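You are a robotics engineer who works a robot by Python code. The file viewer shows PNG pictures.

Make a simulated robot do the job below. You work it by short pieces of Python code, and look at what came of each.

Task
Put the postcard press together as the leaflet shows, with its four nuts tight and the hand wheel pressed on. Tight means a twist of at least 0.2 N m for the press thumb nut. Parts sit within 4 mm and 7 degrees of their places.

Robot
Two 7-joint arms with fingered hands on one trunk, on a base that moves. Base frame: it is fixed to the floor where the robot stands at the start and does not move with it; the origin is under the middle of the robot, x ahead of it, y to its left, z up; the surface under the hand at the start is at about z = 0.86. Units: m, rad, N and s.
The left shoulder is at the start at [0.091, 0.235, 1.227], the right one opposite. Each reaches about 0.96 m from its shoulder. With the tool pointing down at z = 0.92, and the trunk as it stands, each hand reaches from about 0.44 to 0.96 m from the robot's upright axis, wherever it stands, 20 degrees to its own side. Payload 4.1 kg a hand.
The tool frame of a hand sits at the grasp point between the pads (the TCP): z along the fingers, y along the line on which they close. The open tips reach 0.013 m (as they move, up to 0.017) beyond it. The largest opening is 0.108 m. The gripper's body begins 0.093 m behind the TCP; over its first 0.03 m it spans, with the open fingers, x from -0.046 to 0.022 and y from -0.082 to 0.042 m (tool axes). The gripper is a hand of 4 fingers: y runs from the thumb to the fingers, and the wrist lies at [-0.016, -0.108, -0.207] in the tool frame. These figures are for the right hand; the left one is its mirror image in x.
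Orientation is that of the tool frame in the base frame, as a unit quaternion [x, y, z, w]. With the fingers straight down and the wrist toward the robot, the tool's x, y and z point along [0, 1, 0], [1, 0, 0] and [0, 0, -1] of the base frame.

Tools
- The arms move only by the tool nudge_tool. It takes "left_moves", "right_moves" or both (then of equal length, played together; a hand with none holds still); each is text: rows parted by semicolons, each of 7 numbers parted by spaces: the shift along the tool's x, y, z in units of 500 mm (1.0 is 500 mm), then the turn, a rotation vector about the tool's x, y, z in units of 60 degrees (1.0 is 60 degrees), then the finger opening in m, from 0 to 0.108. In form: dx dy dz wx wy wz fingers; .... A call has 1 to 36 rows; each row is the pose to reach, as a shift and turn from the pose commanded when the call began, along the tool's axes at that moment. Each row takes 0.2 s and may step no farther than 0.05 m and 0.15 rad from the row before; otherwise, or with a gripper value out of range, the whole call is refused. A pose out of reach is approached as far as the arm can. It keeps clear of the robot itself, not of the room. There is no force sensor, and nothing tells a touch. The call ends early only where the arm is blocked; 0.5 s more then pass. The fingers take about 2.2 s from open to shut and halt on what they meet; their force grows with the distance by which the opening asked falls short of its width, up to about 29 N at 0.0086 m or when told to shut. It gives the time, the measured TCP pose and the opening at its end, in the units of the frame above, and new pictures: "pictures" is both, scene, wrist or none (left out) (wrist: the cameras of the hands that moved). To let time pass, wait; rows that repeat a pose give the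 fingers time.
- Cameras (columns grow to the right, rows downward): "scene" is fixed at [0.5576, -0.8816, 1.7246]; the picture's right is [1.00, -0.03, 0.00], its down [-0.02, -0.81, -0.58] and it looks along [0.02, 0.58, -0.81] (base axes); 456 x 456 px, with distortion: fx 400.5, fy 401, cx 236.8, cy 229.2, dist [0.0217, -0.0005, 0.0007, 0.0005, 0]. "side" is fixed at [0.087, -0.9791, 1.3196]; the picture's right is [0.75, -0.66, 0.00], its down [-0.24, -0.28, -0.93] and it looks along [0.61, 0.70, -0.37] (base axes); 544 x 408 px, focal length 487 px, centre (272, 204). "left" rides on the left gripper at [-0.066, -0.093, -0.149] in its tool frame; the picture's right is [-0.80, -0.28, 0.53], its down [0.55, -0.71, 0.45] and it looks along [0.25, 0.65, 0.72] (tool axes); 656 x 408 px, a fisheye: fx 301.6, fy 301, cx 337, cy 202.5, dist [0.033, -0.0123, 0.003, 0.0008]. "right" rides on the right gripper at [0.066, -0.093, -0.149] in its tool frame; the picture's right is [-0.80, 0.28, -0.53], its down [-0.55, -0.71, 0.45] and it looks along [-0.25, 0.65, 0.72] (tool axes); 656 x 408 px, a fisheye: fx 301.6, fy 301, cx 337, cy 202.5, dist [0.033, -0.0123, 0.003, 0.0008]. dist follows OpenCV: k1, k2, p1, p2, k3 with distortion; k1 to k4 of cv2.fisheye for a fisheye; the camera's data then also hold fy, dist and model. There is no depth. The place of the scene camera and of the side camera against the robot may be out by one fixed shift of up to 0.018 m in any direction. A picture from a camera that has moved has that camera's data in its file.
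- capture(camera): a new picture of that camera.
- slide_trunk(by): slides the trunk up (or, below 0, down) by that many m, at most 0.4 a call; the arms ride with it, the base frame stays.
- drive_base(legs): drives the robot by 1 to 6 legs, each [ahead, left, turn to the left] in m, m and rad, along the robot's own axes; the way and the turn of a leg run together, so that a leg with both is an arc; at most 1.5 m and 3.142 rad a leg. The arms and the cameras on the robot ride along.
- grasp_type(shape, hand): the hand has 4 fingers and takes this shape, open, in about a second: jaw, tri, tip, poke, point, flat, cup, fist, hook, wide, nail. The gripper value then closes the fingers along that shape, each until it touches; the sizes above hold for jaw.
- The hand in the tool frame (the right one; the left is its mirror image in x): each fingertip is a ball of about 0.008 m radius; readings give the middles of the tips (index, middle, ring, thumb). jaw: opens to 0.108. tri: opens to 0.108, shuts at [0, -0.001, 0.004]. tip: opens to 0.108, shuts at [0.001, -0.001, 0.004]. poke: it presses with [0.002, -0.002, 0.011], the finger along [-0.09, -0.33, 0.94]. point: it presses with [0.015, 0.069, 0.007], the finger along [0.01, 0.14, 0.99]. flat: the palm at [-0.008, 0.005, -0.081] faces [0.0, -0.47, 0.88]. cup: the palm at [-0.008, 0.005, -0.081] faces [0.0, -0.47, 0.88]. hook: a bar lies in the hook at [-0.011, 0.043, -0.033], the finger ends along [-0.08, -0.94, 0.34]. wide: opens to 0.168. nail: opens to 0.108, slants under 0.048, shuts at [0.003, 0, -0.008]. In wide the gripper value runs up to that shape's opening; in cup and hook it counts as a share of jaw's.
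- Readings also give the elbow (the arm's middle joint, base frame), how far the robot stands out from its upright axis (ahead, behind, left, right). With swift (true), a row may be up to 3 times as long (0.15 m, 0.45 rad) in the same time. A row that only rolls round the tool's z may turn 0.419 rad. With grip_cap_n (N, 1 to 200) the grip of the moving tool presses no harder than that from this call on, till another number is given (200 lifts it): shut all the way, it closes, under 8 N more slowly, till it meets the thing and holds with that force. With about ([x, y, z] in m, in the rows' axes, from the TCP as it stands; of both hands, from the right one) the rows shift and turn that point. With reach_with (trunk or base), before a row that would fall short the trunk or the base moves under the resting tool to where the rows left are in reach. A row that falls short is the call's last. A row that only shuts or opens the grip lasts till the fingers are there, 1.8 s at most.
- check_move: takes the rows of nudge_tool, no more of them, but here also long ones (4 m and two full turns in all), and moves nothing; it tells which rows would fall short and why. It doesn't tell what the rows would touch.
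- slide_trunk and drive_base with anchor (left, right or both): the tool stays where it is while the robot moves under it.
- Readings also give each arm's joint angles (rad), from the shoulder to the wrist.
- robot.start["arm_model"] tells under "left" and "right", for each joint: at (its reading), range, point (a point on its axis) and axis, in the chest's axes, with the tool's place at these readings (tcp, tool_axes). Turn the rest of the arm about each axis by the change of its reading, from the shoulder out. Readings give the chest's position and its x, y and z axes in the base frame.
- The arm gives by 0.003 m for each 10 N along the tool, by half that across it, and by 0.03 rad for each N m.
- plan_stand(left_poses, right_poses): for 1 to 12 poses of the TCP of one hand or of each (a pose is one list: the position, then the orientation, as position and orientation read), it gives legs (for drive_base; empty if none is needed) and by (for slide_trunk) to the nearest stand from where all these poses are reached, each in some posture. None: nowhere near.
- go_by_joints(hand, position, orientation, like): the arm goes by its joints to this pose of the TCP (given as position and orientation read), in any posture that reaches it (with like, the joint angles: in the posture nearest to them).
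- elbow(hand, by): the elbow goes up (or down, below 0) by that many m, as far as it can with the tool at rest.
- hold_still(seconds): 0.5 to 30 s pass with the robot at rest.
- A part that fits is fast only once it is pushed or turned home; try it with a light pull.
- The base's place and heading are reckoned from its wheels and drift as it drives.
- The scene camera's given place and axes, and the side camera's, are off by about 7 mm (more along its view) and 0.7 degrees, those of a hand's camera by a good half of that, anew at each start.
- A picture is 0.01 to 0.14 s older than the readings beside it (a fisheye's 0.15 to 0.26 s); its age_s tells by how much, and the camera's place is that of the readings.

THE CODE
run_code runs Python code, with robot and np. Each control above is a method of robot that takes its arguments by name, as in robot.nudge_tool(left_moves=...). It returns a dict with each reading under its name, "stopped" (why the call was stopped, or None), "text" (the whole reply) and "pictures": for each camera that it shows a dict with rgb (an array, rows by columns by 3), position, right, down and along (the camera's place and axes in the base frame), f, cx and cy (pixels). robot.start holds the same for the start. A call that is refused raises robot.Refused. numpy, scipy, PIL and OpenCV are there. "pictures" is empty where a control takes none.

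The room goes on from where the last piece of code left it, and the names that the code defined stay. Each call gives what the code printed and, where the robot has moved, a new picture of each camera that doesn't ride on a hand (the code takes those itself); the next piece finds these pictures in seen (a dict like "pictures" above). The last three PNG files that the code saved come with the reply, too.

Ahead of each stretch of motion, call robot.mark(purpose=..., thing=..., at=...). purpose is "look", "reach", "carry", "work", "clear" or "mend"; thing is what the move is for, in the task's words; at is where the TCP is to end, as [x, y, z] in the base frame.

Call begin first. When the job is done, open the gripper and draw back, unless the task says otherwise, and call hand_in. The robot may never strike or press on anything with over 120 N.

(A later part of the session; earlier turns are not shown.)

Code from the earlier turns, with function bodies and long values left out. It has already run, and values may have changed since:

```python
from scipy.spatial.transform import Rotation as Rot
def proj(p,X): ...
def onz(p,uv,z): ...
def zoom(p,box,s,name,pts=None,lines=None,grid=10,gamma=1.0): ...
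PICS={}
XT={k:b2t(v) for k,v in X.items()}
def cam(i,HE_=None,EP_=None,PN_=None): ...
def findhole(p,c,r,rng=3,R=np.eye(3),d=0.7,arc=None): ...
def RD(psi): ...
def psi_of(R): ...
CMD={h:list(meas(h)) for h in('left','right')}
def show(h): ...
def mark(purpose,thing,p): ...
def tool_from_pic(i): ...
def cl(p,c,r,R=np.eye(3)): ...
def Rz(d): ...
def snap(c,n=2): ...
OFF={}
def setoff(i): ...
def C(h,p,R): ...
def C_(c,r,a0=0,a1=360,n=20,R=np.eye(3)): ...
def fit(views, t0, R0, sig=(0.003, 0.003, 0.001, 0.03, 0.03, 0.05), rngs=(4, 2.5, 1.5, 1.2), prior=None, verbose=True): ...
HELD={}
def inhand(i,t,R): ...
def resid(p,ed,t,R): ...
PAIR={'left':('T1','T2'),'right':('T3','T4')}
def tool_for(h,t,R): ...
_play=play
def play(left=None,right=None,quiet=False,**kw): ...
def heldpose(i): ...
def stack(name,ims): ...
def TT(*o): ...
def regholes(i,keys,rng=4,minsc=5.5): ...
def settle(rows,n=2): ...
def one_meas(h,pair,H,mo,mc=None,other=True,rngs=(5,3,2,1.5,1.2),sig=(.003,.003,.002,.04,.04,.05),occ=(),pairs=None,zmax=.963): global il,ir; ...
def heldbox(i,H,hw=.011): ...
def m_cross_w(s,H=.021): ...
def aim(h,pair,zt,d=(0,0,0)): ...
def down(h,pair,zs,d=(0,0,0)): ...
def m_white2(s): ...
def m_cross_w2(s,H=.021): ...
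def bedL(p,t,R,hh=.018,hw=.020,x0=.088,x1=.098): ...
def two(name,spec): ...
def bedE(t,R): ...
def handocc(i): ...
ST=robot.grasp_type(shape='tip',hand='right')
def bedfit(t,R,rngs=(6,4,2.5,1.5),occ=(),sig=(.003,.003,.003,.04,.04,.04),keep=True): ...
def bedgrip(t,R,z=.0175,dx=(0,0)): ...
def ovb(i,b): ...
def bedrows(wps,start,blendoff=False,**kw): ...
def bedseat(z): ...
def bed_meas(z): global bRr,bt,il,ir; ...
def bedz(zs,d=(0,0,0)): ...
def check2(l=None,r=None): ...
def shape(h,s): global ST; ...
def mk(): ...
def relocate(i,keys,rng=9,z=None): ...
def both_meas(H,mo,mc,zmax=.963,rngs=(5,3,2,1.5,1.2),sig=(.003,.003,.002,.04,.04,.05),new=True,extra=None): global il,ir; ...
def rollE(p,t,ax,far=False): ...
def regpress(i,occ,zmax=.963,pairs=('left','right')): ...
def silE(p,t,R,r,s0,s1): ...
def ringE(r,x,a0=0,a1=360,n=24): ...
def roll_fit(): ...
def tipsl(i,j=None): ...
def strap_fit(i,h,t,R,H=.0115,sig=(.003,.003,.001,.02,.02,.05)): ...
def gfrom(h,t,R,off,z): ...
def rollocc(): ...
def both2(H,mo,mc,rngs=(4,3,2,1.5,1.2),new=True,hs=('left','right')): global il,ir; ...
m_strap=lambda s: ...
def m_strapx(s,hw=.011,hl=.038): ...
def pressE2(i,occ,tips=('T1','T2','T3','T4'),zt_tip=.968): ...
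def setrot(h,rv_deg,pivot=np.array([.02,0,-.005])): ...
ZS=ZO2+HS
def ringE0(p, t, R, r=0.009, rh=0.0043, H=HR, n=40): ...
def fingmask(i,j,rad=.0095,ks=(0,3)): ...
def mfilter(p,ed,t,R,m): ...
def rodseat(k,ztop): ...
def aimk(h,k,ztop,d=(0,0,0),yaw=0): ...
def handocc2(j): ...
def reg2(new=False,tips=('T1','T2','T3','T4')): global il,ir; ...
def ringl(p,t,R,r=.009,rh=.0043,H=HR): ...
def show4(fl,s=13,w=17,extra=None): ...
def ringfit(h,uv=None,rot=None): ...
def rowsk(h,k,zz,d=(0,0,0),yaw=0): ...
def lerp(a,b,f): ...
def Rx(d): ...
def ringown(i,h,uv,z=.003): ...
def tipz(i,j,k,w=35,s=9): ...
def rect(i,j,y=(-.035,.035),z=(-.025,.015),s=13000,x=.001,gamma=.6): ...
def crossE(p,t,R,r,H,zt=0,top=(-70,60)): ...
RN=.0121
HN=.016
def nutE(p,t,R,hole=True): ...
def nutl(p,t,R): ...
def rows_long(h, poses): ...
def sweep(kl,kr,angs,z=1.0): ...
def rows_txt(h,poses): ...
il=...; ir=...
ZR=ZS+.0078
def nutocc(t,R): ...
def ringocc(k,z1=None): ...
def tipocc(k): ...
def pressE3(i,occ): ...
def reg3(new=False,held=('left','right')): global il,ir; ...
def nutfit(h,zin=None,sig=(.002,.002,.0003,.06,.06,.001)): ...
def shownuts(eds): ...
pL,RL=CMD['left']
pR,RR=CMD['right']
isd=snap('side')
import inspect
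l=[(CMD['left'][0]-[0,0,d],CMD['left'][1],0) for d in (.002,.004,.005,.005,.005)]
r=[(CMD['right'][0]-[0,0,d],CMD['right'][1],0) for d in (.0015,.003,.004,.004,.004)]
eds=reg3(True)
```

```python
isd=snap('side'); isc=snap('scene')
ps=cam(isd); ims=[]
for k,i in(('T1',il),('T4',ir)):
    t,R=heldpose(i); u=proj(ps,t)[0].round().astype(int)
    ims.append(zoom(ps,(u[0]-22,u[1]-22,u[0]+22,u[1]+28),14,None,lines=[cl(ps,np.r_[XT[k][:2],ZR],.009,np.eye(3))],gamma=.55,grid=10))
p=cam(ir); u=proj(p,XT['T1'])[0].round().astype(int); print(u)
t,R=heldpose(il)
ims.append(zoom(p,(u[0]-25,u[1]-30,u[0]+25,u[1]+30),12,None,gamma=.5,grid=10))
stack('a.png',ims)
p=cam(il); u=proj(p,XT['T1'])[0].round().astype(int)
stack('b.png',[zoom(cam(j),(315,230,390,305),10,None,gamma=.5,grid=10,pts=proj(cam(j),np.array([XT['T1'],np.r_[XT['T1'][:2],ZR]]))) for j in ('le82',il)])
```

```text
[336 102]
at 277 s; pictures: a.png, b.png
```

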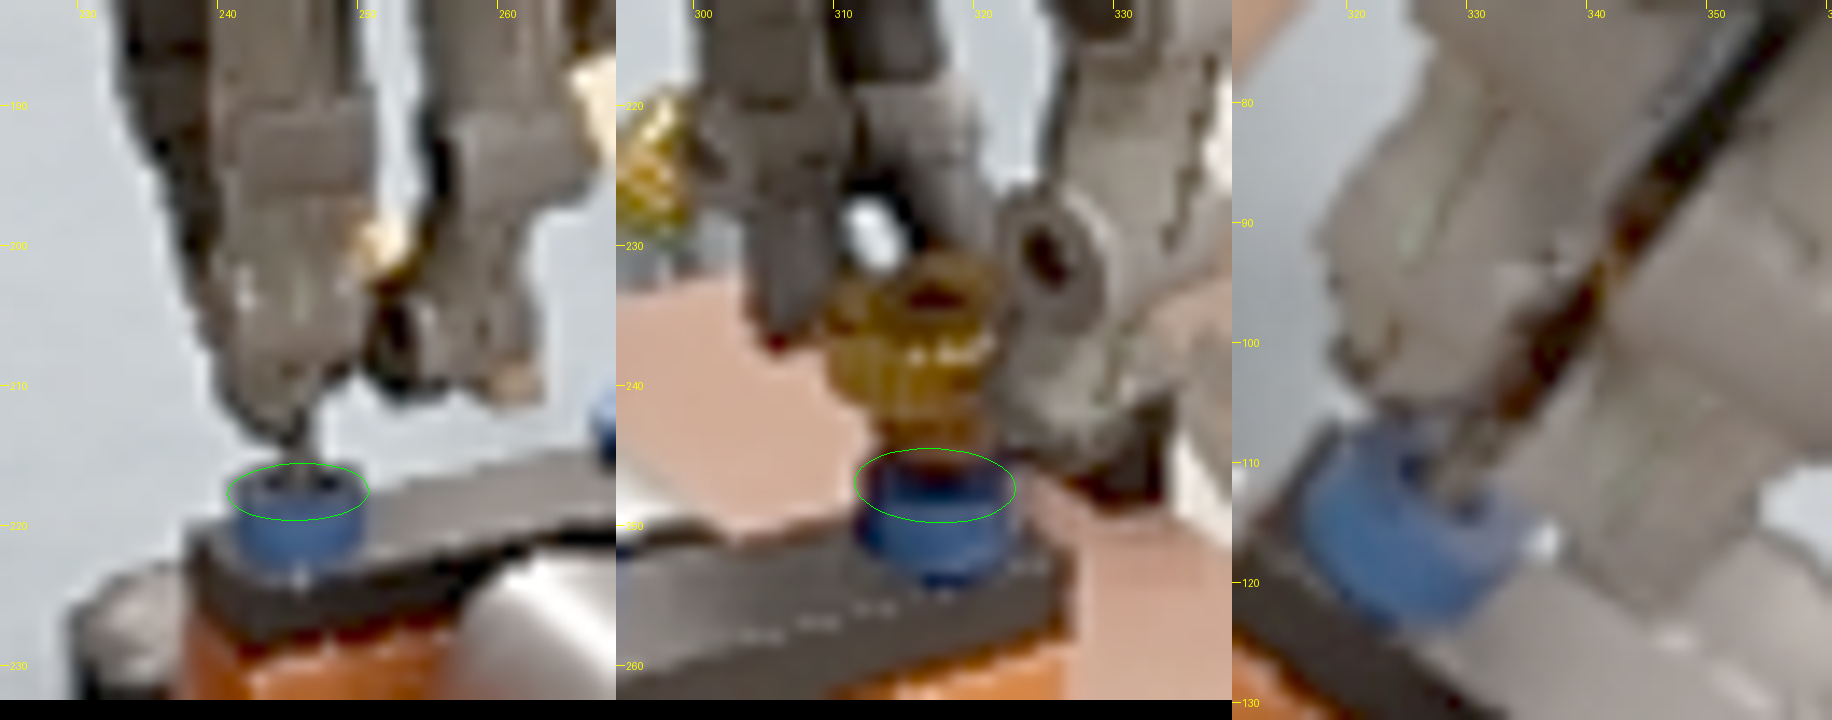

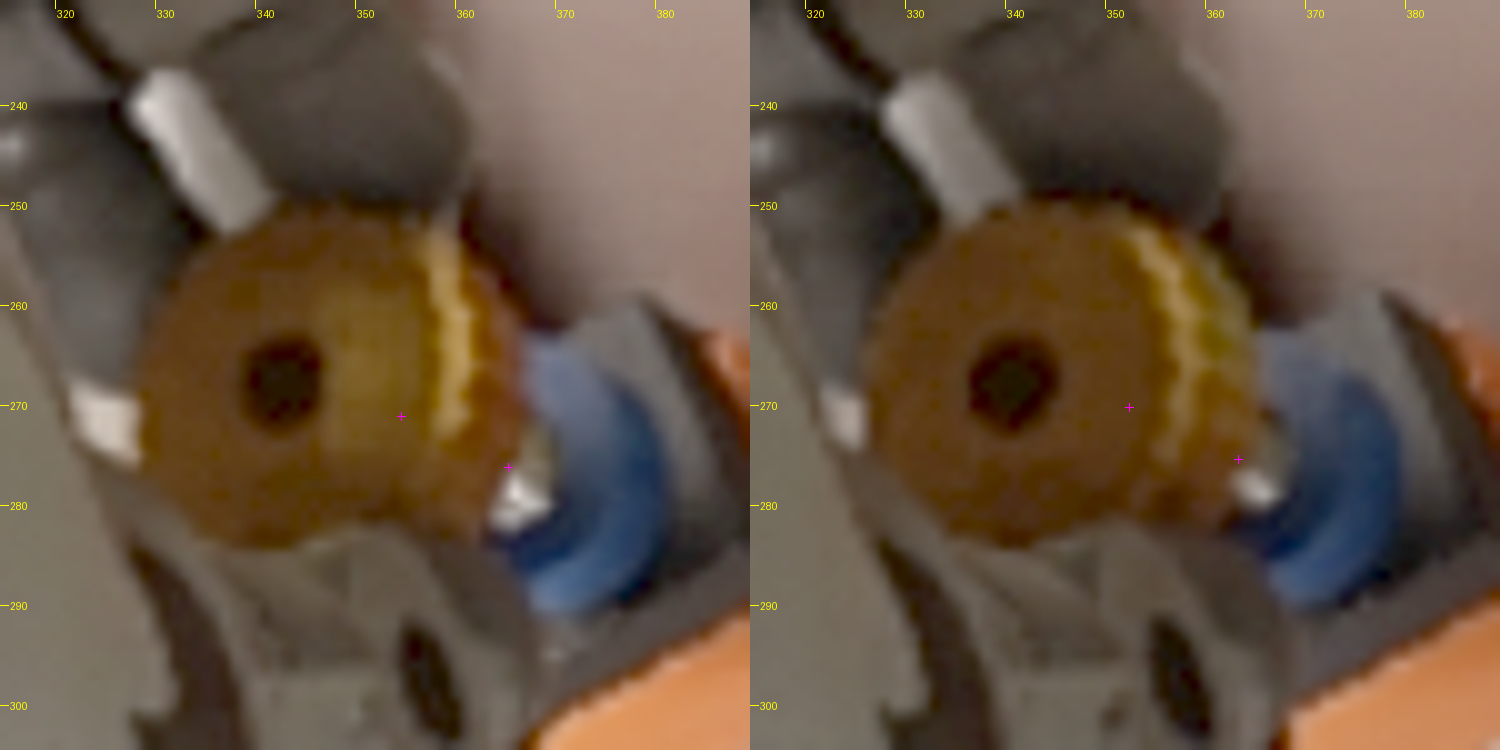

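```python
p=cam(il); t0,R0=heldpose(il)
for j in ('le82',il):
    p=cam(j); t,R=heldpose(j); tp,tR=tool_from_pic(j)
    for zin in (-.002,0,.002,.004):
        uv,sc,_=findhole(p,t,.003,3,R); tt=np.ravel(onz(p,uv,tp[2]-zin)); RR=R
        for it in range(3):
            ed=mfilter(p,nutE(p,tt,RR),tt,RR,fingmask(j,j,.008,ks=(3,))); tt,RR=fit([(p,ed)],tt,RR,sig=(.003,.003,.0001,.1,.1,.001),rngs=(2,1.5,1.2),verbose=False)
        print(j,zin,tt.round(4),((tt-XT['T1'])*1000).round(1),((tt-RR[:,2]*HN-XT['T1'])*1000).round(1),np.degrees(RR[:2,2]).round(1),resid(p,ed,tt,RR))
p=cam(ir); t,R=heldpose(il); u=proj(p,XT['T1'])[0].round().astype(int)
box=(u[0]-25,u[1]-25,u[0]+25,u[1]+25)
im1=zoom(p,box,16,None,gamma=.45,grid=10)
im2=zoom(p,box,16,None,gamma=.45,grid=10,lines=nutl(p,t,R)+[cl(p,np.r_[XT['T1'][:2],ZR],.009,np.eye(3))],pts=proj(p,np.array([np.r_[XT['T1'][:2],z] for z in (.9662,.971,.976,.9807)])))
stack('a.png',[im1,im2])
p=cam('ri75'); t,R=heldpose('le82'); stack('b.png',[zoom(p,box,16,None,gamma=.45,grid=10),zoom(p,box,16,None,gamma=.45,grid=10,lines=[cl(p,np.r_[XT['T1'][:2],ZR],.009,np.eye(3))],pts=proj(p,np.array([np.r_[XT['T1'][:2],z] for z in (.9662,.971,.976,.9807)])))])
```

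```text
le82 -0.002 [-0.0296  0.0839  0.9984] [-0.7  3.4 17.7] [-0.4  3.4  1.7] [-1.1  0.1] [0.45, 0.0, 0.7]
le82 0 [-0.0287  0.0826  0.9964] [ 0.2  2.2 15.7] [ 0.2  1.4 -0.3] [0.2 2.8] [0.75, -0.05, 0.35]
le82 0.002 [-0.0277  0.0814  0.9944] [ 1.2  1.  13.7] [-0.   0.2 -2.2] [4.4 2.6] [0.55, -0.15, 0.3]
le82 0.004 [-0.0269  0.0803  0.9924] [ 2.  -0.1 11.7] [ 0.7 -1.4 -4.2] [4.7 4.5] [0.1, -0.2, 0.1]
le83 -0.002 [-0.0282  0.0829  0.9956] [ 0.7  2.5 14.9] [-0.8  1.2 -1. ] [5.2 4.6] [0.1, -0.1, 0.2]
le83 0 [-0.0276  0.0819  0.9936] [ 1.3  1.4 12.9] [ 0.2 -0.8 -2.9] [3.9 7.9] [0.1, -0.3, -0.1]
le83 0.002 [-0.0269  0.0807  0.9916] [ 2.   0.3 10.9] [ 1.  -2.1 -4.9] [3.8 8.8] [0.0, -0.35, -0.2]
le83 0.004 [-0.0261  0.0795  0.9896] [ 2.8 -0.9  8.9] [ 1.8 -3.9 -6.8] [ 3.5 10.9] [0.2, -0.25, -0.3]
at 277 s; pictures: a.png, b.png
```

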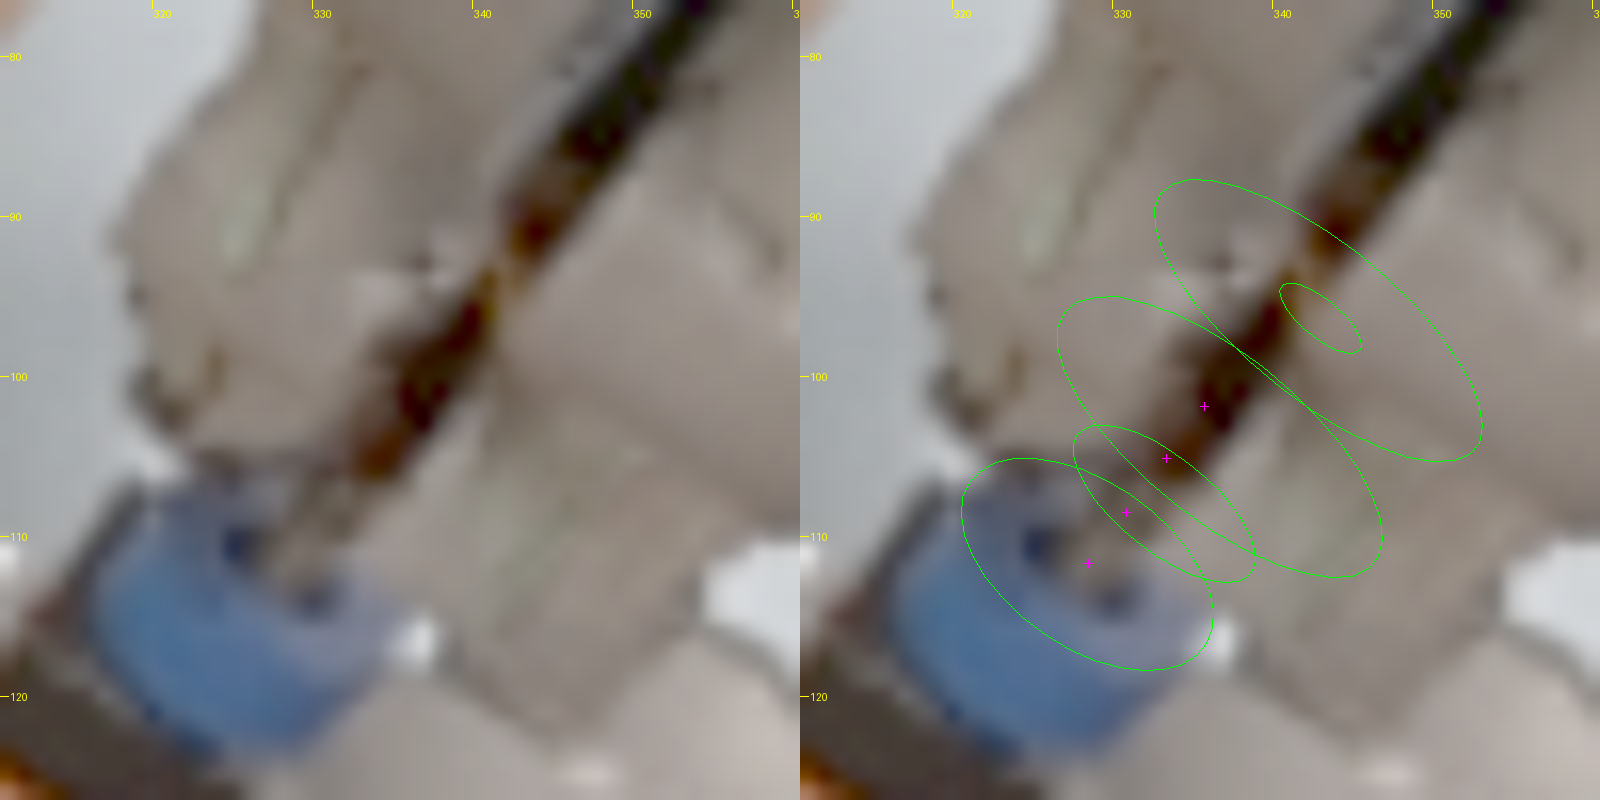

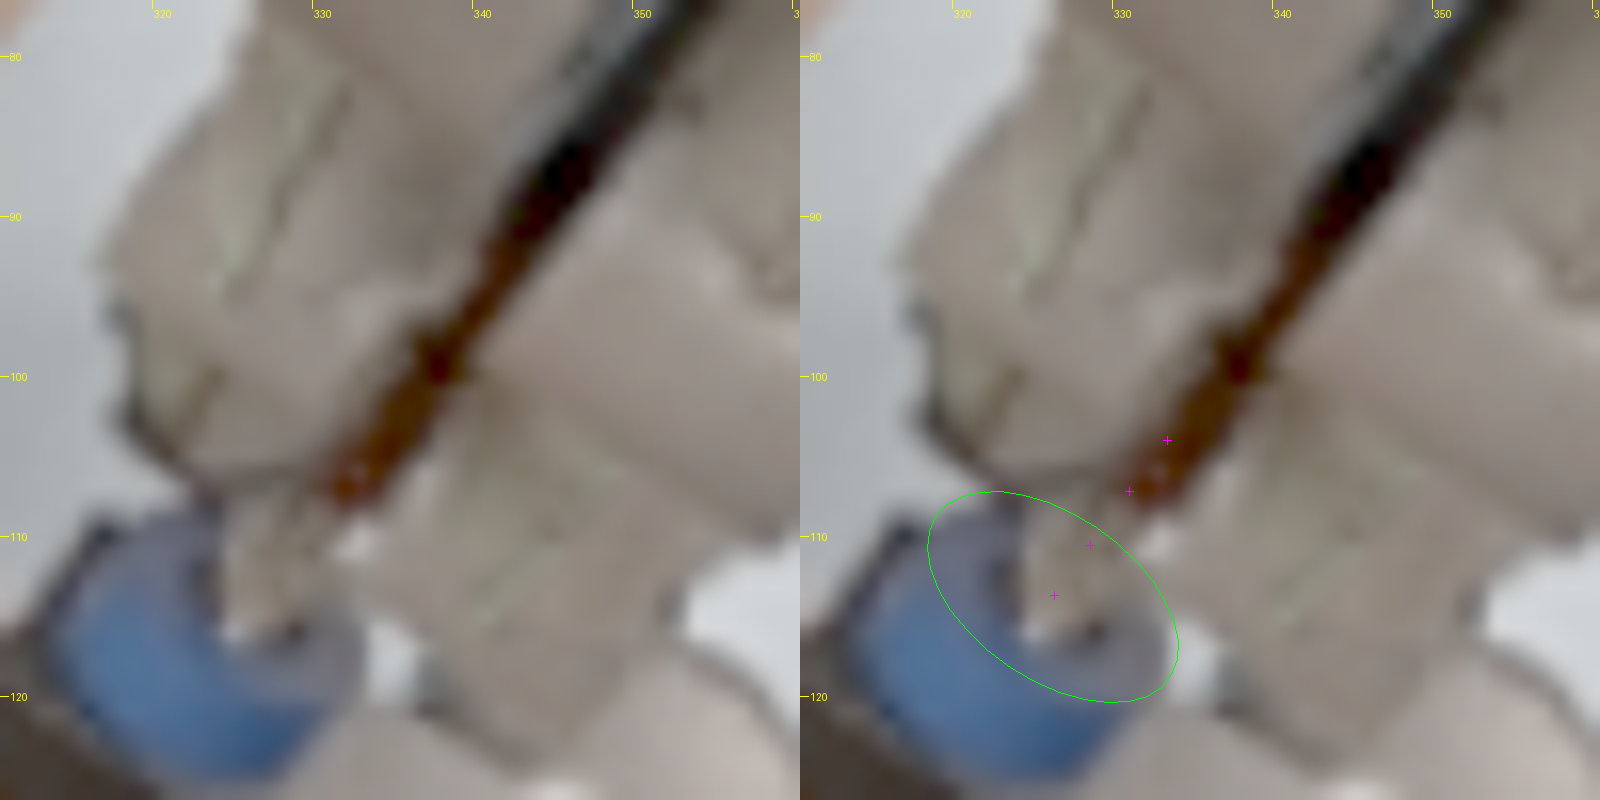

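```python
mark('mend','press thumb nut',np.r_[XT['T1'][:2],.998])
p0,R0=CMD['left']; piv=np.r_[XT['T1'][:2]+OFF['left'][0][:2],0]
def spin(p,R,piv,deg): 
    q=p-np.r_[piv[:2],0]; return np.r_[piv[:2],0]+Rz(deg)@q, Rz(deg)@R
l=[(p0+[0,0,.003],R0,0),(p0+[0,0,.0055],R0,0),(p0+[0,0,.006],R0,0)]
for a in (6,18,33,48,63,76,84,86,86,86): l.append((*spin(p0+[0,0,.006],R0,piv,a),0))
r=[(CMD['right'][0]-[0,0,d],CMD['right'][1],0) for d in (.001,.002,.003)]
if check2(l,r):
    play(l,r)
    eds=reg3(True); nutfit('left',0); nutfit('right'); shownuts(eds)
    isd=snap('side'); ps=cam(isd); ims=[]
    for k,i in(('T1',il),('T4',ir)):
        t,R=heldpose(i); u=proj(ps,t)[0].round().astype(int)
        ims.append(zoom(ps,(u[0]-22,u[1]-22,u[0]+22,u[1]+28),14,None,lines=[cl(ps,np.r_[XT[k][:2],ZR],.009,np.eye(3))],gamma=.55,grid=10))
    p=cam(ir); u=proj(p,XT['T1'])[0].round().astype(int)
    ims.append(zoom(p,(u[0]-25,u[1]-30,u[0]+25,u[1]+30),12,None,gamma=.5,grid=10))
    stack('b.png',ims)
    print(ST['left_fingertips'],ST['right_fingertips'])
```

```text
every row is in reach
left p [-0.0291  0.0791  0.9975] psi -4.5 zax [-0.0093  0.0291 -0.9995] err mm [-0.3 -1.  -0.2] deg [-0.13  0.17 -0.2 ] w 0.0172 q [ 1.89  0.2  -2.05  1.97  0.89 -1.12  2.39] stop None
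right p [ 0.0249 -0.0751  0.9902] psi 89.4 zax [-0.0384  0.0018 -0.9993] err mm [0.4 0.7 1. ] deg [-0.01 -0.03 -0.1 ] w 0.0148 q [ 1.21  1.25 -1.44  1.77  2.18 -0.88 -1.12] stop None
reg le84 [ 0.89  0.21 -0.05  2.08  1.57  5.35] [-0.3, -1.0, 1.2, 0.9, 0.0, -1.0, -0.5, -1.4, 1.2, -0.1, -0.2, 0.0, -0.3, 0.1, 0.7, -0.4, 0.25, 0.4, 0.65, 0.7, -0.3, -0.1, -1.05, -0.2]
le84 true [-0.0294  0.0783  0.9975] cmd-true mm [0.6 1.8 0.2] deg(tool) [-0.2   0.02 -0.62]
reg ri77 [-0.48  0.46  0.85  1.8   1.85 -2.57] [0.25, 0.4, 0.3, 0.0, -0.25, -0.8, -0.5, -0.05, 0.1, 0.5, 0.2, 0.2, -0.5, 0.3, -0.5, -0.4, -0.2, -0.05, 0.7, 0.8, 1.5, 0.8, -0.3, -0.15, 0.7, -0.7, 0.6, -0.35, 0.5, 0.7]
ri77 true [ 0.0243 -0.0769  0.9883] cmd-true mm [0.2 1.1 0.9] deg(tool) [ 0.02  0.09 -0.03]
in tool [0.8 0.3 0.1] rot [ 3.11 -5.89 -0.01]
left T1 top 0.9974 top-rod mm [-0.2 -1.3] bottom - tip mm [ 0.4 -2.5  0.8] tilt [-2.   4.3] [0.45, -0.2, 0.05]
in tool [2.5 0.7 2.4] rot [-1.07  5.1  -0.05]
right T4 top 0.9861 top-rod mm [0.2 0.1] bottom - tip mm [  1.1   0.5 -10.6] tilt [-3.  -1.2] [0.0, -0.1, -0.15]
[[-0.0103, 0.0142, 0.0036], [0.0093, 0.0146, 0.0038], [0.027, -0.0048, -0.0701], [0.0006, -0.0181, 0.0034]] [[0.0094, 0.0149, 0.004], [-0.009, 0.0137, 0.0037], [-0.027, -0.0046, -0.0708], [-0.0014, -0.0194, 0.0031]]
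at 280 s; pictures: scene, side, a.png, b.png
```

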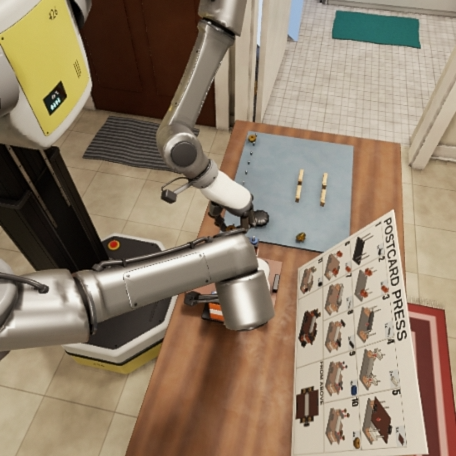

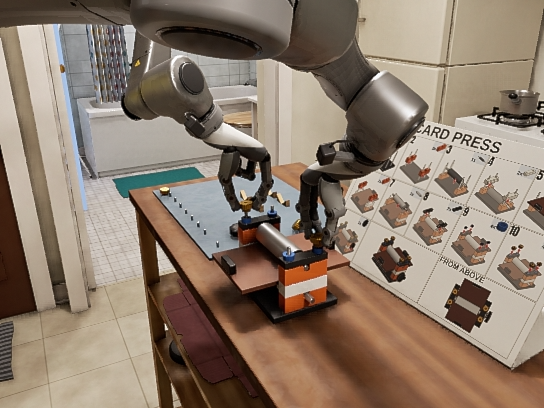

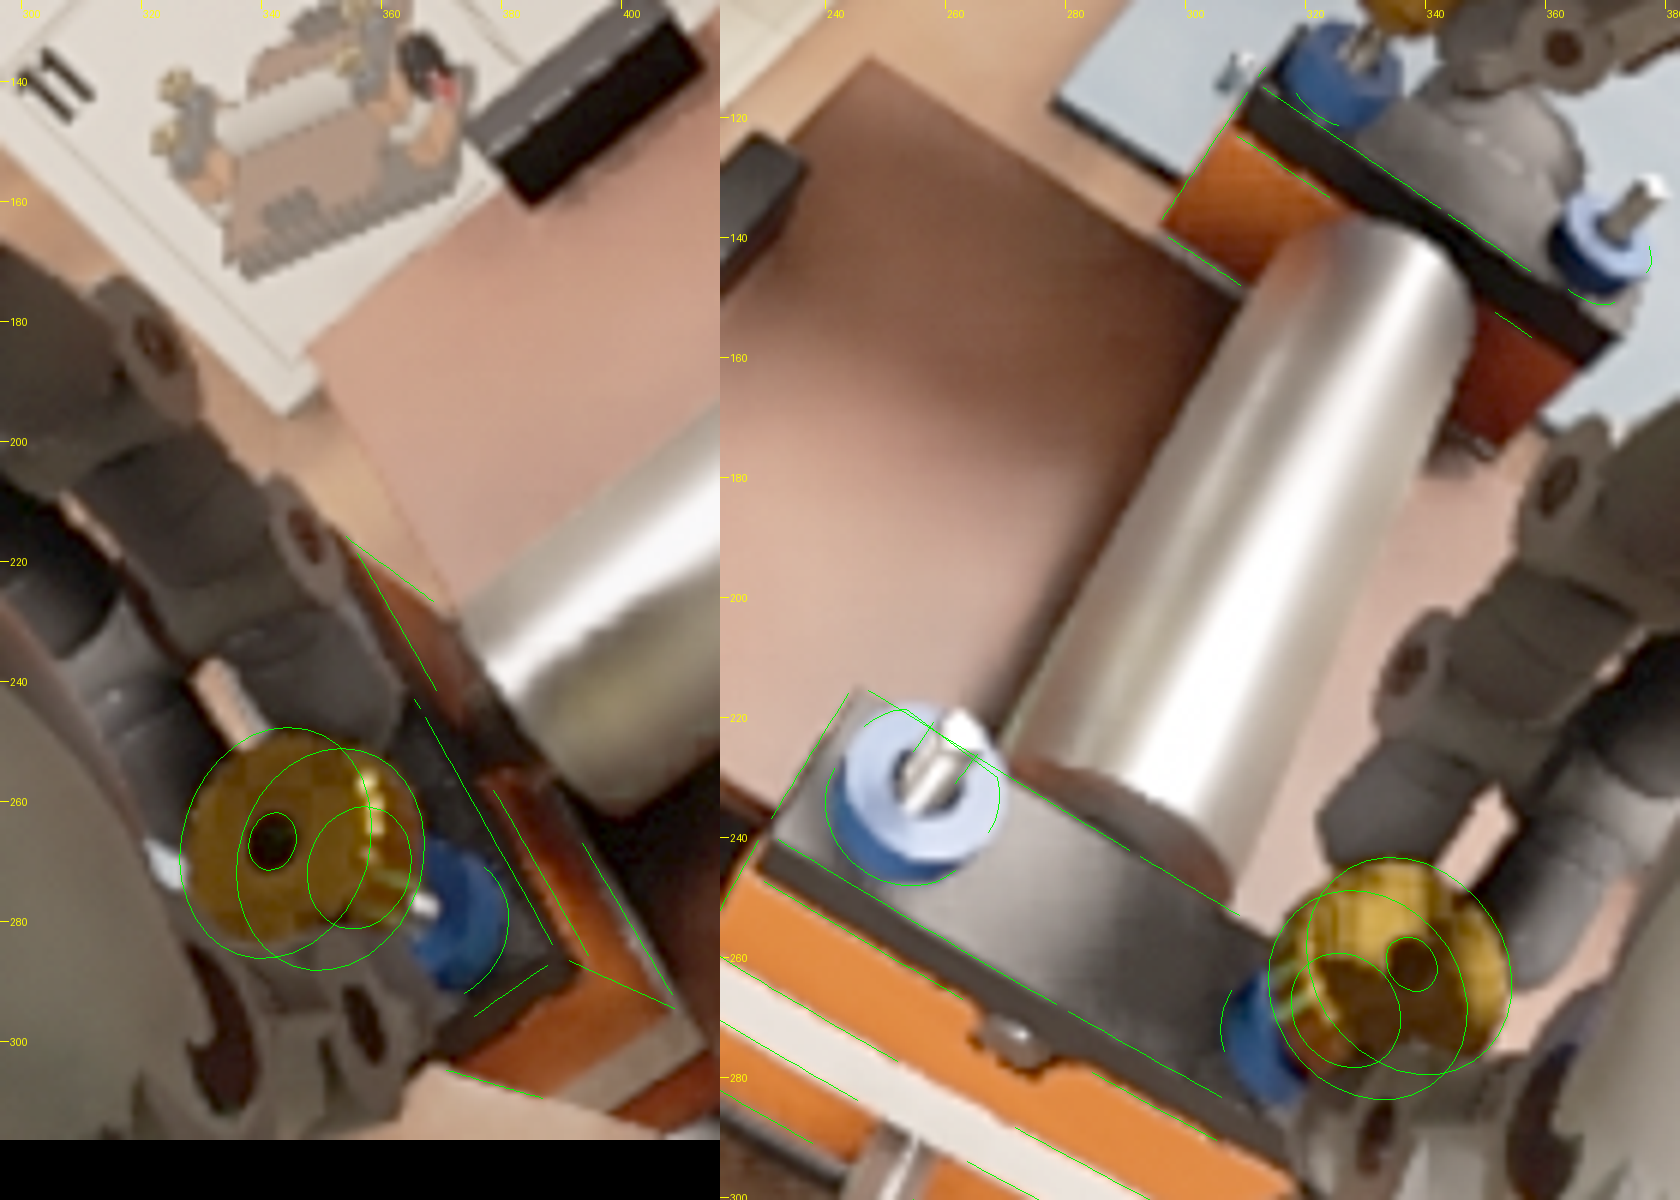

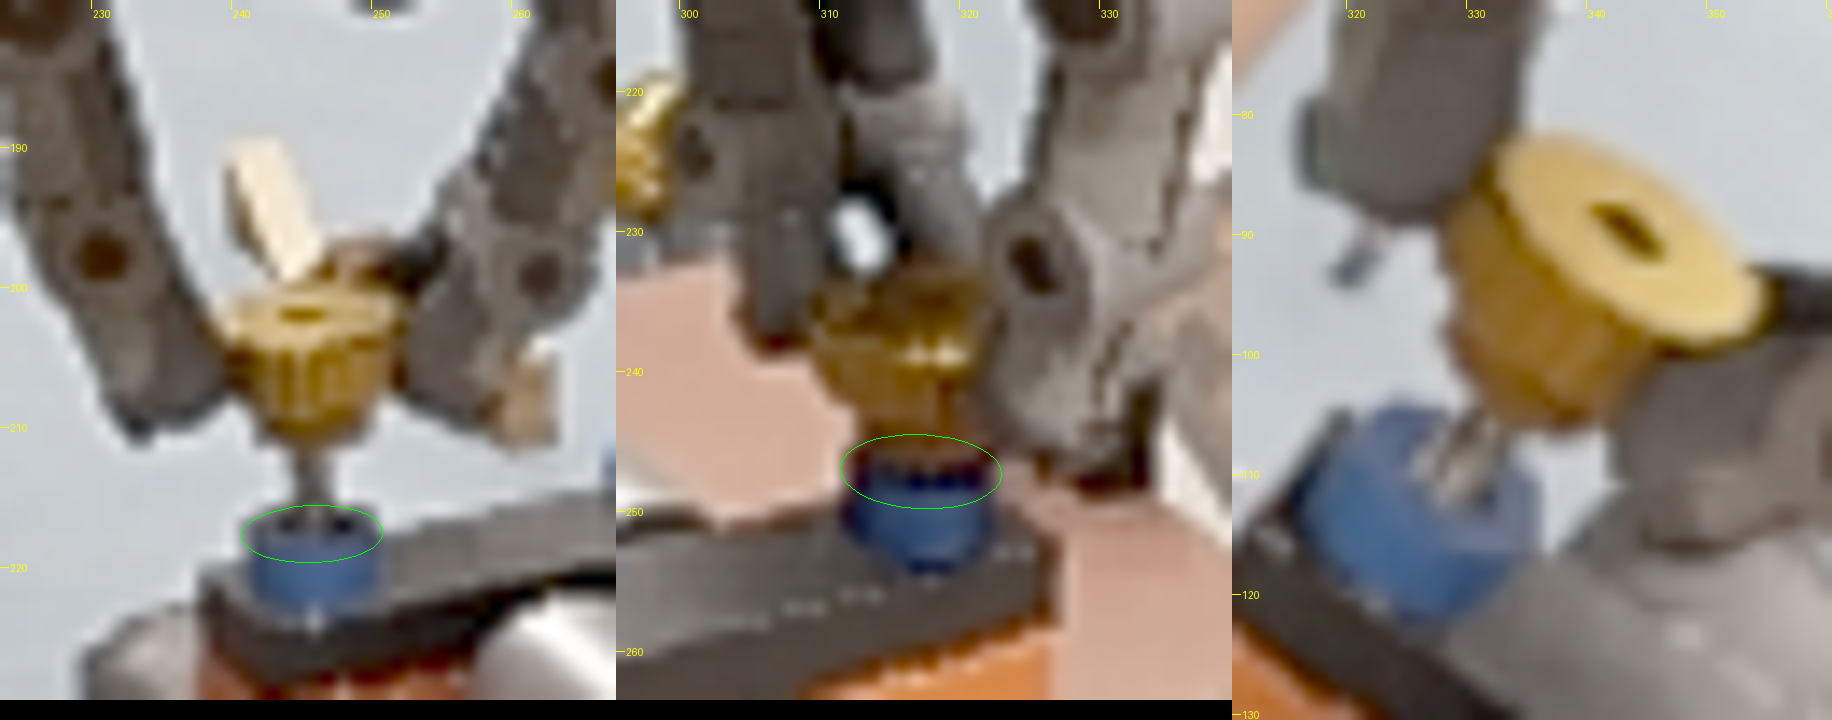

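```python
pl=cam(il); pr=cam(ir); t,R=heldpose(il)
ul,_,_=findhole(pl,t,.003,3,R); ur,_,_=findhole(pr,t-[0,0,.001],.003,3,R); print(ul,ur)
print(TT((il,ul),(ir,ur)))
u=proj(pr,XT['T1'])[0].round().astype(int); box=(u[0]-25,u[1]-28,u[0]+25,u[1]+25)
t2=np.ravel(TT((il,ul),(ir,ur)))[:3] if not isinstance(TT((il,ul),(ir,ur)),tuple) else TT((il,ul),(ir,ur))[0]
print(t2)
stack('a.png',[zoom(pr,box,17,None,gamma=.6,grid=5),zoom(pr,box,17,None,gamma=.6,grid=5,lines=nutl(pr,t2,R)+[cl(pr,np.r_[XT['T1'][:2],z],.009,np.eye(3)) for z in(ZR,ZS)],pts=proj(pr,np.array([np.r_[XT['T1'][:2],z] for z in (.9662,.971,.976,.9807)])))])
```

```text
[341.7089 266.956 ] [343.7106  89.8439]
[-0.0289  0.0795  0.9962] [np.float64(0.74), np.float64(0.59)]
[-0.0289  0.0795  0.9962]
[-0.0289  0.0795  0.9962] [np.float64(0.74), np.float64(0.59)]
[-0.0289  0.0795  0.9962] [np.float64(0.74), np.float64(0.59)]
[-0.0289  0.0795  0.9962]
at 280 s; pictures: a.png
```

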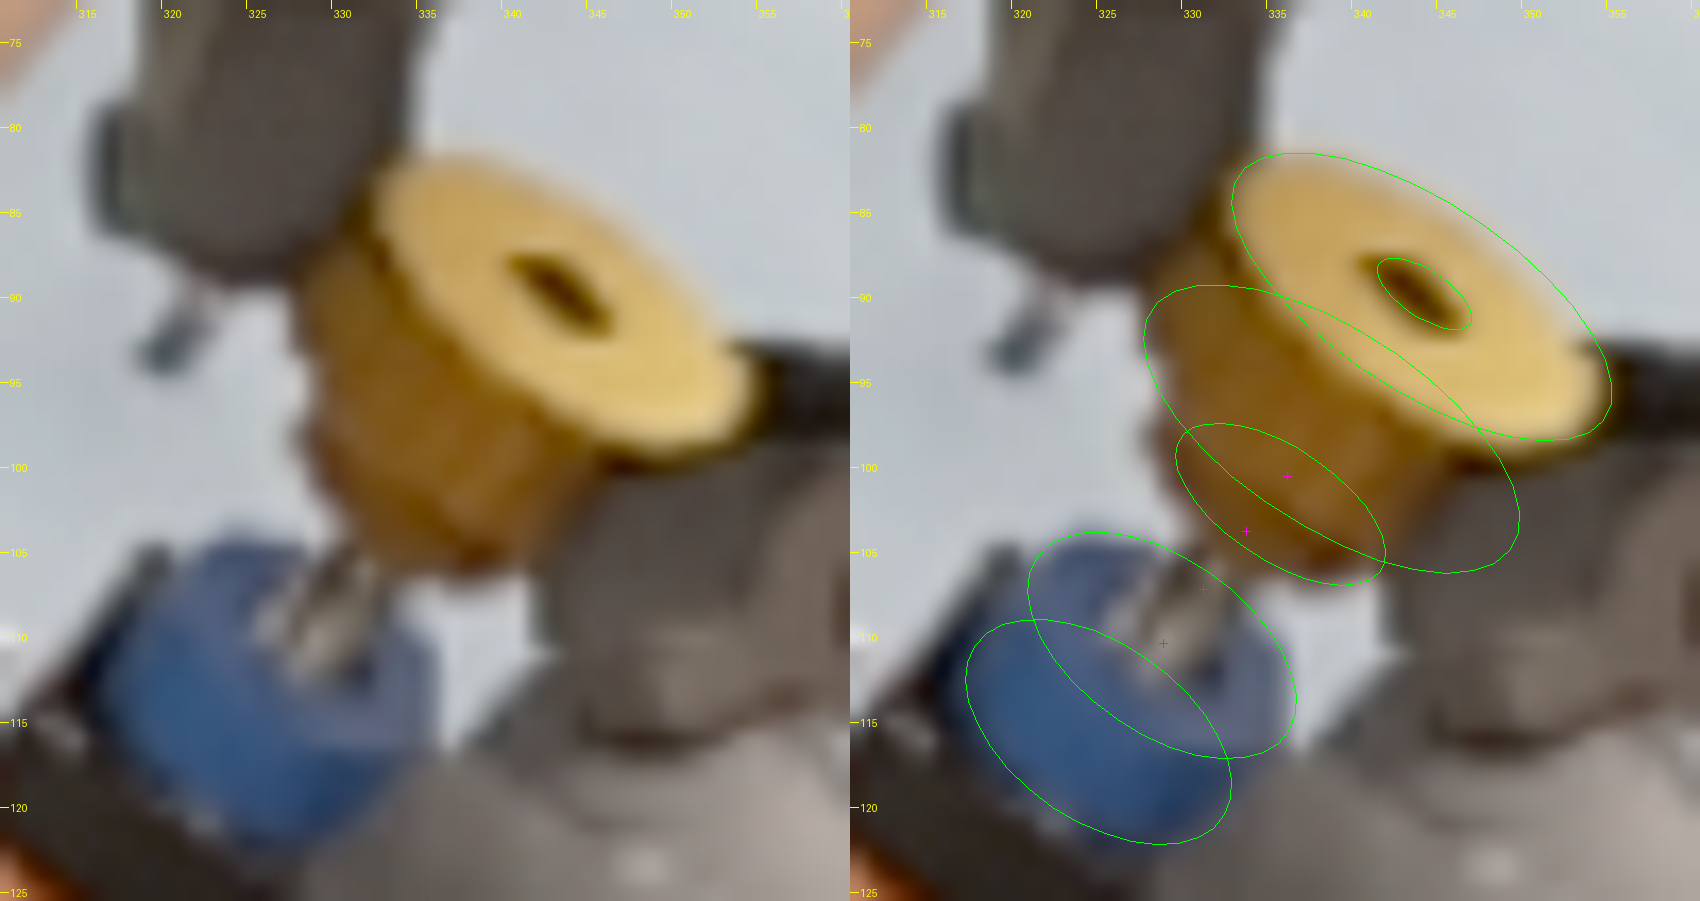

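```python
def a0of(p,t,R):
    c=R.T@(p['position']-t); return np.degrees(np.arctan2(c[1],c[0]))
t=t2.copy(); R=heldpose(il)[1]
for rr in (.0112,.0115,.0118):
    aL=a0of(pl,t,R); aR=a0of(pr,t,R)
    eL=mfilter(pl,[C_([0,0,-.0005],RN-.0003,aL+95,aL+265,24),C_([0,0,0],.003,0,360,16)],t,R,fingmask(il,il,.008,ks=(3,)))
    eR=[C_([0,0,0],rr,aR-80,aR+80,24),C_([0,0,-.0003],rr+.0003,aR+100,aR+260,24),C_([0,0,0],.003,0,360,16)]
    tt,RR=fit([(pl,eL),(pr,eR)],t,R,sig=(.003,.003,.003,.15,.15,.001),rngs=(2,1.5,1.2,1.2))
    print(rr,np.degrees(RR[:2,2]).round(1),resid(pl,eL,tt,RR),resid(pr,eR,tt,RR))
t,R=tt,RR
aR=a0of(pr,t,R)
for rh in (.007,.0075,.008,.0085):
  for hn in (.015,.016,.017):
    print(rh,hn,resid(pr,[C_([0,0,-hn],rh,aR-85,aR-45,10),C_([0,0,-hn],rh,aR-30,aR+30,10),C_([0,0,-hn],rh,aR+45,aR+75,10)],t,R))
def nl(p,t,R,hh=.007,rh=.008,hn=.016): return [cl(p,t,RN,R),cl(p,t,.003,R),cl(p,t-R[:,2]*hh,RN,R),cl(p,t-R[:,2]*hn,rh,R)]
stack('a.png',[zoom(pr,box,17,None,gamma=.6,grid=5,lines=nl(pr,t,R)),zoom(pl,(320,242,373,295),17,None,gamma=.5,grid=5,lines=nl(pl,t,R))])
```

```text
fit t [-0.0283  0.0796  0.9957] d mm [ 0.6  0.1 -0.5] rot deg [ 3.03 -0.76  0.  ] med 0.3 n 94 sd [0.15 0.19 0.18 0.77 1.   0.06]
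0.0112 [-2.8  1.3] [0.05, -0.15] [-0.2, 0.3, 0.2]
fit t [-0.0284  0.0796  0.9958] d mm [ 0.5  0.1 -0.4] rot deg [ 2.43 -1.15  0.  ] med 0.31 n 96 sd [0.15 0.19 0.18 0.74 0.95 0.06]
0.0115 [-3.2  1.9] [0.05, -0.2] [-0.1, 0.5, 0.1]
fit t [-0.0284  0.0796  0.9959] d mm [ 0.5  0.1 -0.4] rot deg [ 1.75 -1.13  0.  ] med 0.31 n 96 sd [0.16 0.18 0.18 0.73 0.94 0.06]
0.0118 [-3.1  2.6] [0.0, -0.15] [-0.1, 0.4, 0.1]
0.007 0.015 [None, -1.2, 0.4]
0.007 0.016 [-1.4, -0.45, 1.1]
0.007 0.017 [-0.8, 0.5, None]
0.0075 0.015 [-1.6, -0.95, 0.8]
0.0075 0.016 [-1.0, -0.1, 1.5]
0.0075 0.017 [-0.4, 0.75, None]
0.008 0.015 [-1.2, -0.65, 1.1]
0.008 0.016 [-0.6, 0.15, 0.1]
0.008 0.017 [0.0, 1.0, 0.15]
0.0085 0.015 [-0.95, -0.45, 1.5]
0.0085 0.016 [-0.2, 0.55, 0.55]
0.0085 0.017 [0.4, 1.35, 0.5]
at 280 s; pictures: a.png
```

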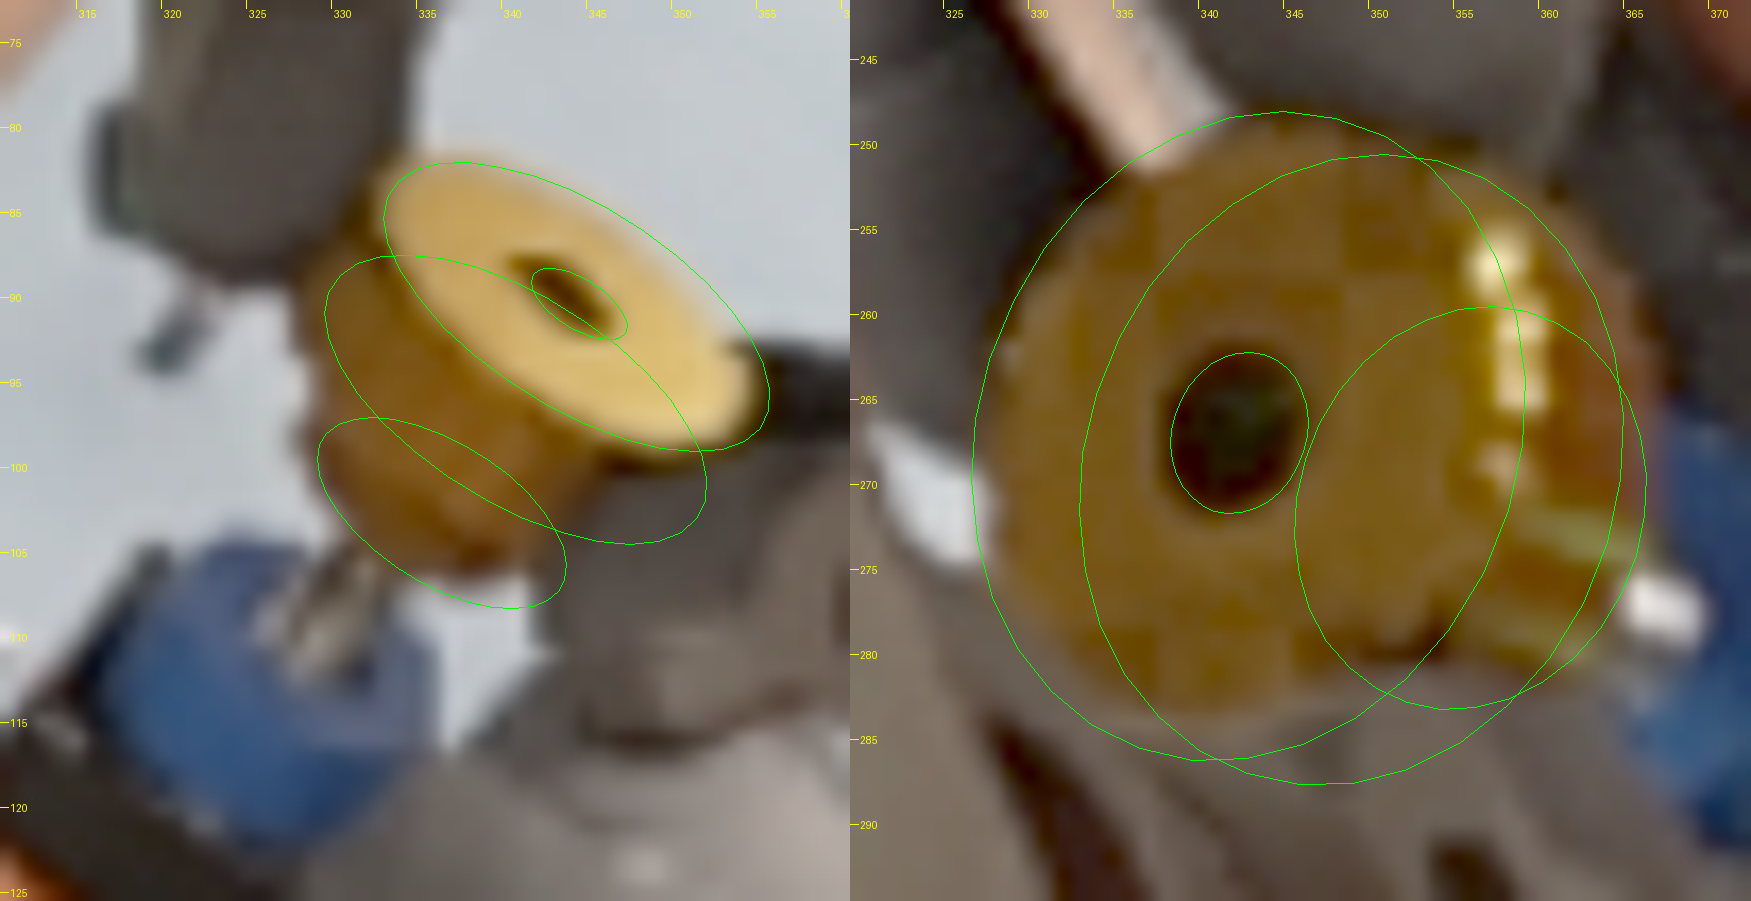

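```python
def tiltR(tx,ty,R0):
    z=np.array([np.radians(tx),np.radians(ty),1.]); z/=np.linalg.norm(z); v=np.cross(R0[:,2],z)
    return Rot.from_rotvec(v).as_matrix()@R0
R=tiltR(-2.5,3.2,heldpose(il)[1]); inhand(il,t2,R)
def aimn(h,k,ztop,psi=None,d=(0,0,0)):
    ht,hR=HELD[h]; R0=RD(psi_of(CMD[h][1]@OFF[h][1].T) if psi is None else psi); Rn=R0@hR
    Rt=Rot.from_rotvec(np.cross(Rn[:,2],[0,0,1.])).as_matrix()@R0
    return C(h,np.r_[XT[k][:2],ztop]+d-Rt@ht,Rt)
p,R=aimn('left','T1',.9975); print(p-CMD['left'][0],np.degrees(Rot.from_matrix(R@CMD['left'][1].T).as_rotvec()))
mark('carry','press thumb nuts',p)
l=[(*lerp(CMD['left'],(p,R),.5)[:2],0)]+[(p,R,0)]*4
r=[(CMD['right'][0]-[0,0,d],CMD['right'][1],0) for d in (.001,.002,.0025)]
play(l,r)
def stereo(h,show_=True):
    i,j=(il,ir) if h=='left' else (ir,il); pl=cam(i); pr=cam(j); t,R=heldpose(i); k=min(PAIR[h],key=lambda k:np.linalg.norm(XT[k][:2]-t[:2]))
    ul,_,_=findhole(pl,t,.003,3,R); ur,_,_=findhole(pr,t,.003,3,R); t=TT((i,ul),(j,ur))
    aL=a0of(pl,t,R); aR=a0of(pr,t,R)
    eL=mfilter(pl,nutE(pl,t,R),t,R,fingmask(i,i,.008,ks=(3,)))
    eR=[C_([0,0,0],.0113,aR-80,aR+80,24),C_([0,0,-.0003],.0118,aR+100,aR+260,24),C_([0,0,0],.003,0,360,16),C_([0,0,-HN],.008,aR-70,aR+60,20)]
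    tt,RR=fit([(pl,eL),(pr,eR)],t,R,sig=(.001,.001,.001,.1,.1,.001),rngs=(2,1.5,1.2,1.2),verbose=False)
    print('top',tt[2].round(4),'top-rod',((tt-XT[k])[:2]*1000).round(1),'bottom-tip',((tt-RR[:,2]*HN-XT[k])*1000).round(1),'tilt',np.degrees(RR[:2,2]).round(1),resid(pl,eL,tt,RR),resid(pr,eR,tt,RR))
    inhand(i,tt,RR)
    if show_:
        ims=[]
        for p,s,m in((pl,13,33),(pr,17,25)):
            u=proj(p,XT[k])[0].round().astype(int)
            ims.append(zoom(p,(u[0]-m,u[1]-m-3,u[0]+m,u[1]+m),s,None,gamma=.55,grid=10,lines=nl(p,tt,RR,.010)+[cl(p,np.r_[XT[k][:2],z],.009,np.eye(3)) for z in(ZR,ZS)]))
        stack('b.png',ims)
eds=reg3(True); stereo('left'); nutfit('right'); print(ST['left_fingertips'],ST['right_fingertips'])
```

```text
in tool [1.2 0.4 1.3] rot [ 3.48 -4.71  0.04]
[0.0001 0.0008 0.0012] [3.1853 2.4914 0.0342]
Traceback (most recent call last):
  File "code157", line 11, in <module>
    l=[(*lerp(CMD['left'],(p,R),.5)[:2],0)]+[(p,R,0)]*4
         ~~~~^^^^^^^^^^^^^^^^^^^^^^
  File "code113", line 7, in lerp
    def lerp(a,b,f): return (a[0]+(b[0]-a[0])*f,a[1]@Rot.from_rotvec(Rot.from_matrix(a[1].T@b[1]).as_rotvec()*f).as_matrix(),b[2])
                                                                                                                             ~^^^
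IndexError: tuple index out of range
at 280 s; pictures: none, as the robot has not moved
```

```python
def stereo(h,show_=True):
    i,j=(il,ir) if h=='left' else (ir,il); pl=cam(i); pr=cam(j); t,R=heldpose(i); k=min(PAIR[h],key=lambda k:np.linalg.norm(XT[k][:2]-t[:2]))
    ul,_,_=findhole(pl,t,.003,3,R); ur,_,_=findhole(pr,t,.003,3,R); t=TT((i,ul),(j,ur))
    aL=a0of(pl,t,R); aR=a0of(pr,t,R)
    eL=mfilter(pl,nutE(pl,t,R),t,R,fingmask(i,i,.008,ks=(3,)))
    eR=[C_([0,0,0],.0113,aR-80,aR+80,24),C_([0,0,-.0003],.0118,aR+100,aR+260,24),C_([0,0,0],.003,0,360,16),C_([0,0,-HN],.008,aR-70,aR+60,20)]
    tt,RR=fit([(pl,eL),(pr,eR)],t,R,sig=(.001,.001,.001,.1,.1,.001),rngs=(2,1.5,1.2,1.2),verbose=False)
    print('top',tt[2].round(4),'top-rod',((tt-XT[k])[:2]*1000).round(1),'bottom-tip',((tt-RR[:,2]*HN-XT[k])*1000).round(1),'tilt',np.degrees(RR[:2,2]).round(1),resid(pl,eL,tt,RR),resid(pr,eR,tt,RR))
    inhand(i,tt,RR)
    if show_:
        ims=[]
        for p,s,m in((pl,13,33),(pr,17,25)):
            u=proj(p,XT[k])[0].round().astype(int)
            ims.append(zoom(p,(u[0]-m,u[1]-m-3,u[0]+m,u[1]+m),s,None,gamma=.55,grid=10,lines=nl(p,tt,RR,.010)+[cl(p,np.r_[XT[k][:2],z],.009,np.eye(3)) for z in(ZR,ZS)]))
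        stack('b.png',ims)
l=[lerp((*CMD['left'],0),(p,R,0),.5)]+[(p,R,0)]*4
r=[(CMD['right'][0]-[0,0,d],CMD['right'][1],0) for d in (.001,.002,.0025)]
play(l,r)
eds=reg3(True); stereo('left'); nutfit('right'); print(ST['left_fingertips'],ST['right_fingertips'])
```

```text
left p [-0.029   0.0806  1.0009] psi -4.4 zax [-0.0479  0.0884 -0.9949] err mm [-0.3 -0.3  2. ] deg [ 0.08 -0.09 -0.24] w 0.0169 q [ 1.91  0.19 -2.04  1.94  1.   -1.11  2.3 ] stop None
right p [ 0.0264 -0.0742  0.9892] psi 89.6 zax [-0.0382 -0.0003 -0.9993] err mm [1.9 1.6 2.5] deg [-0.12 -0.04  0.14] w 0.0151 q [ 1.2   1.25 -1.44  1.76  2.18 -0.88 -1.12] stop None
reg le85 [ 1.79  0.7  -0.1  -0.28  2.46  1.35] [0.1, -0.05, 0.7, 0.1, 0.3, -0.7, 0.3, -0.5, -0.6, -0.3, -0.3, 0.1, 0.0, 0.1, 0.7, -0.5, 0.25, 0.6, 0.65, -1.1, -0.45, -0.2, -0.1, -1.05, -0.3]
le85 true [-0.0298  0.0793  0.9984] cmd-true mm [1.2 1.6 0.5] deg(tool) [ 0.05  0.05 -0.43]
reg ri78 [-1.01  0.27  2.37  1.74  1.56 -0.47] [0.8, 0.4, 0.0, 0.05, -0.4, -0.2, 0.35, 0.1, 0.45, 0.3, 0.4, -0.6, 0.3, -0.5, -0.3, -0.2, -0.2, 0.7, 0.7, 0.8, 0.6, -0.3, -0.1, 0.4, 0.2, -0.55, 0.6, 0.35, 1.2, 0.65]
ri78 true [ 0.0248 -0.0766  0.9863] cmd-true mm [-0.3  0.9  0.4] deg(tool) [ 0.03 -0.02 -0.05]
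[-0.0294  0.0803  0.9975] [np.float64(0.02), np.float64(0.02)]
top 0.9972 top-rod [-0.2 -0. ] bottom-tip [-0.2  0.4  0.5] tilt [ 0.  -1.4] [0.2, -0.2, 0.25] [-0.2, 0.1, 0.2, 0.8]
in tool [1.  0.7 1.3] rot [ 3.09 -3.3   0.06]
in tool [2.7 1.5 2.3] rot [-0.73  5.13 -0.04]
right T4 top 0.9841 top-rod mm [0.6 1.3] bottom - tip mm [  1.4   1.5 -12.5] tilt [-2.9 -0.8] [-0.05, -0.1, -0.2]
[[-0.0103, 0.0142, 0.0036], [0.0088, 0.016, 0.0046], [0.027, -0.0048, -0.0701], [0.0008, -0.0179, 0.0032]] [[0.0094, 0.0149, 0.004], [-0.009, 0.0137, 0.0037], [-0.027, -0.0046, -0.0708], [-0.0014, -0.0194, 0.0031]]
at 282 s; pictures: scene, side, b.png
```

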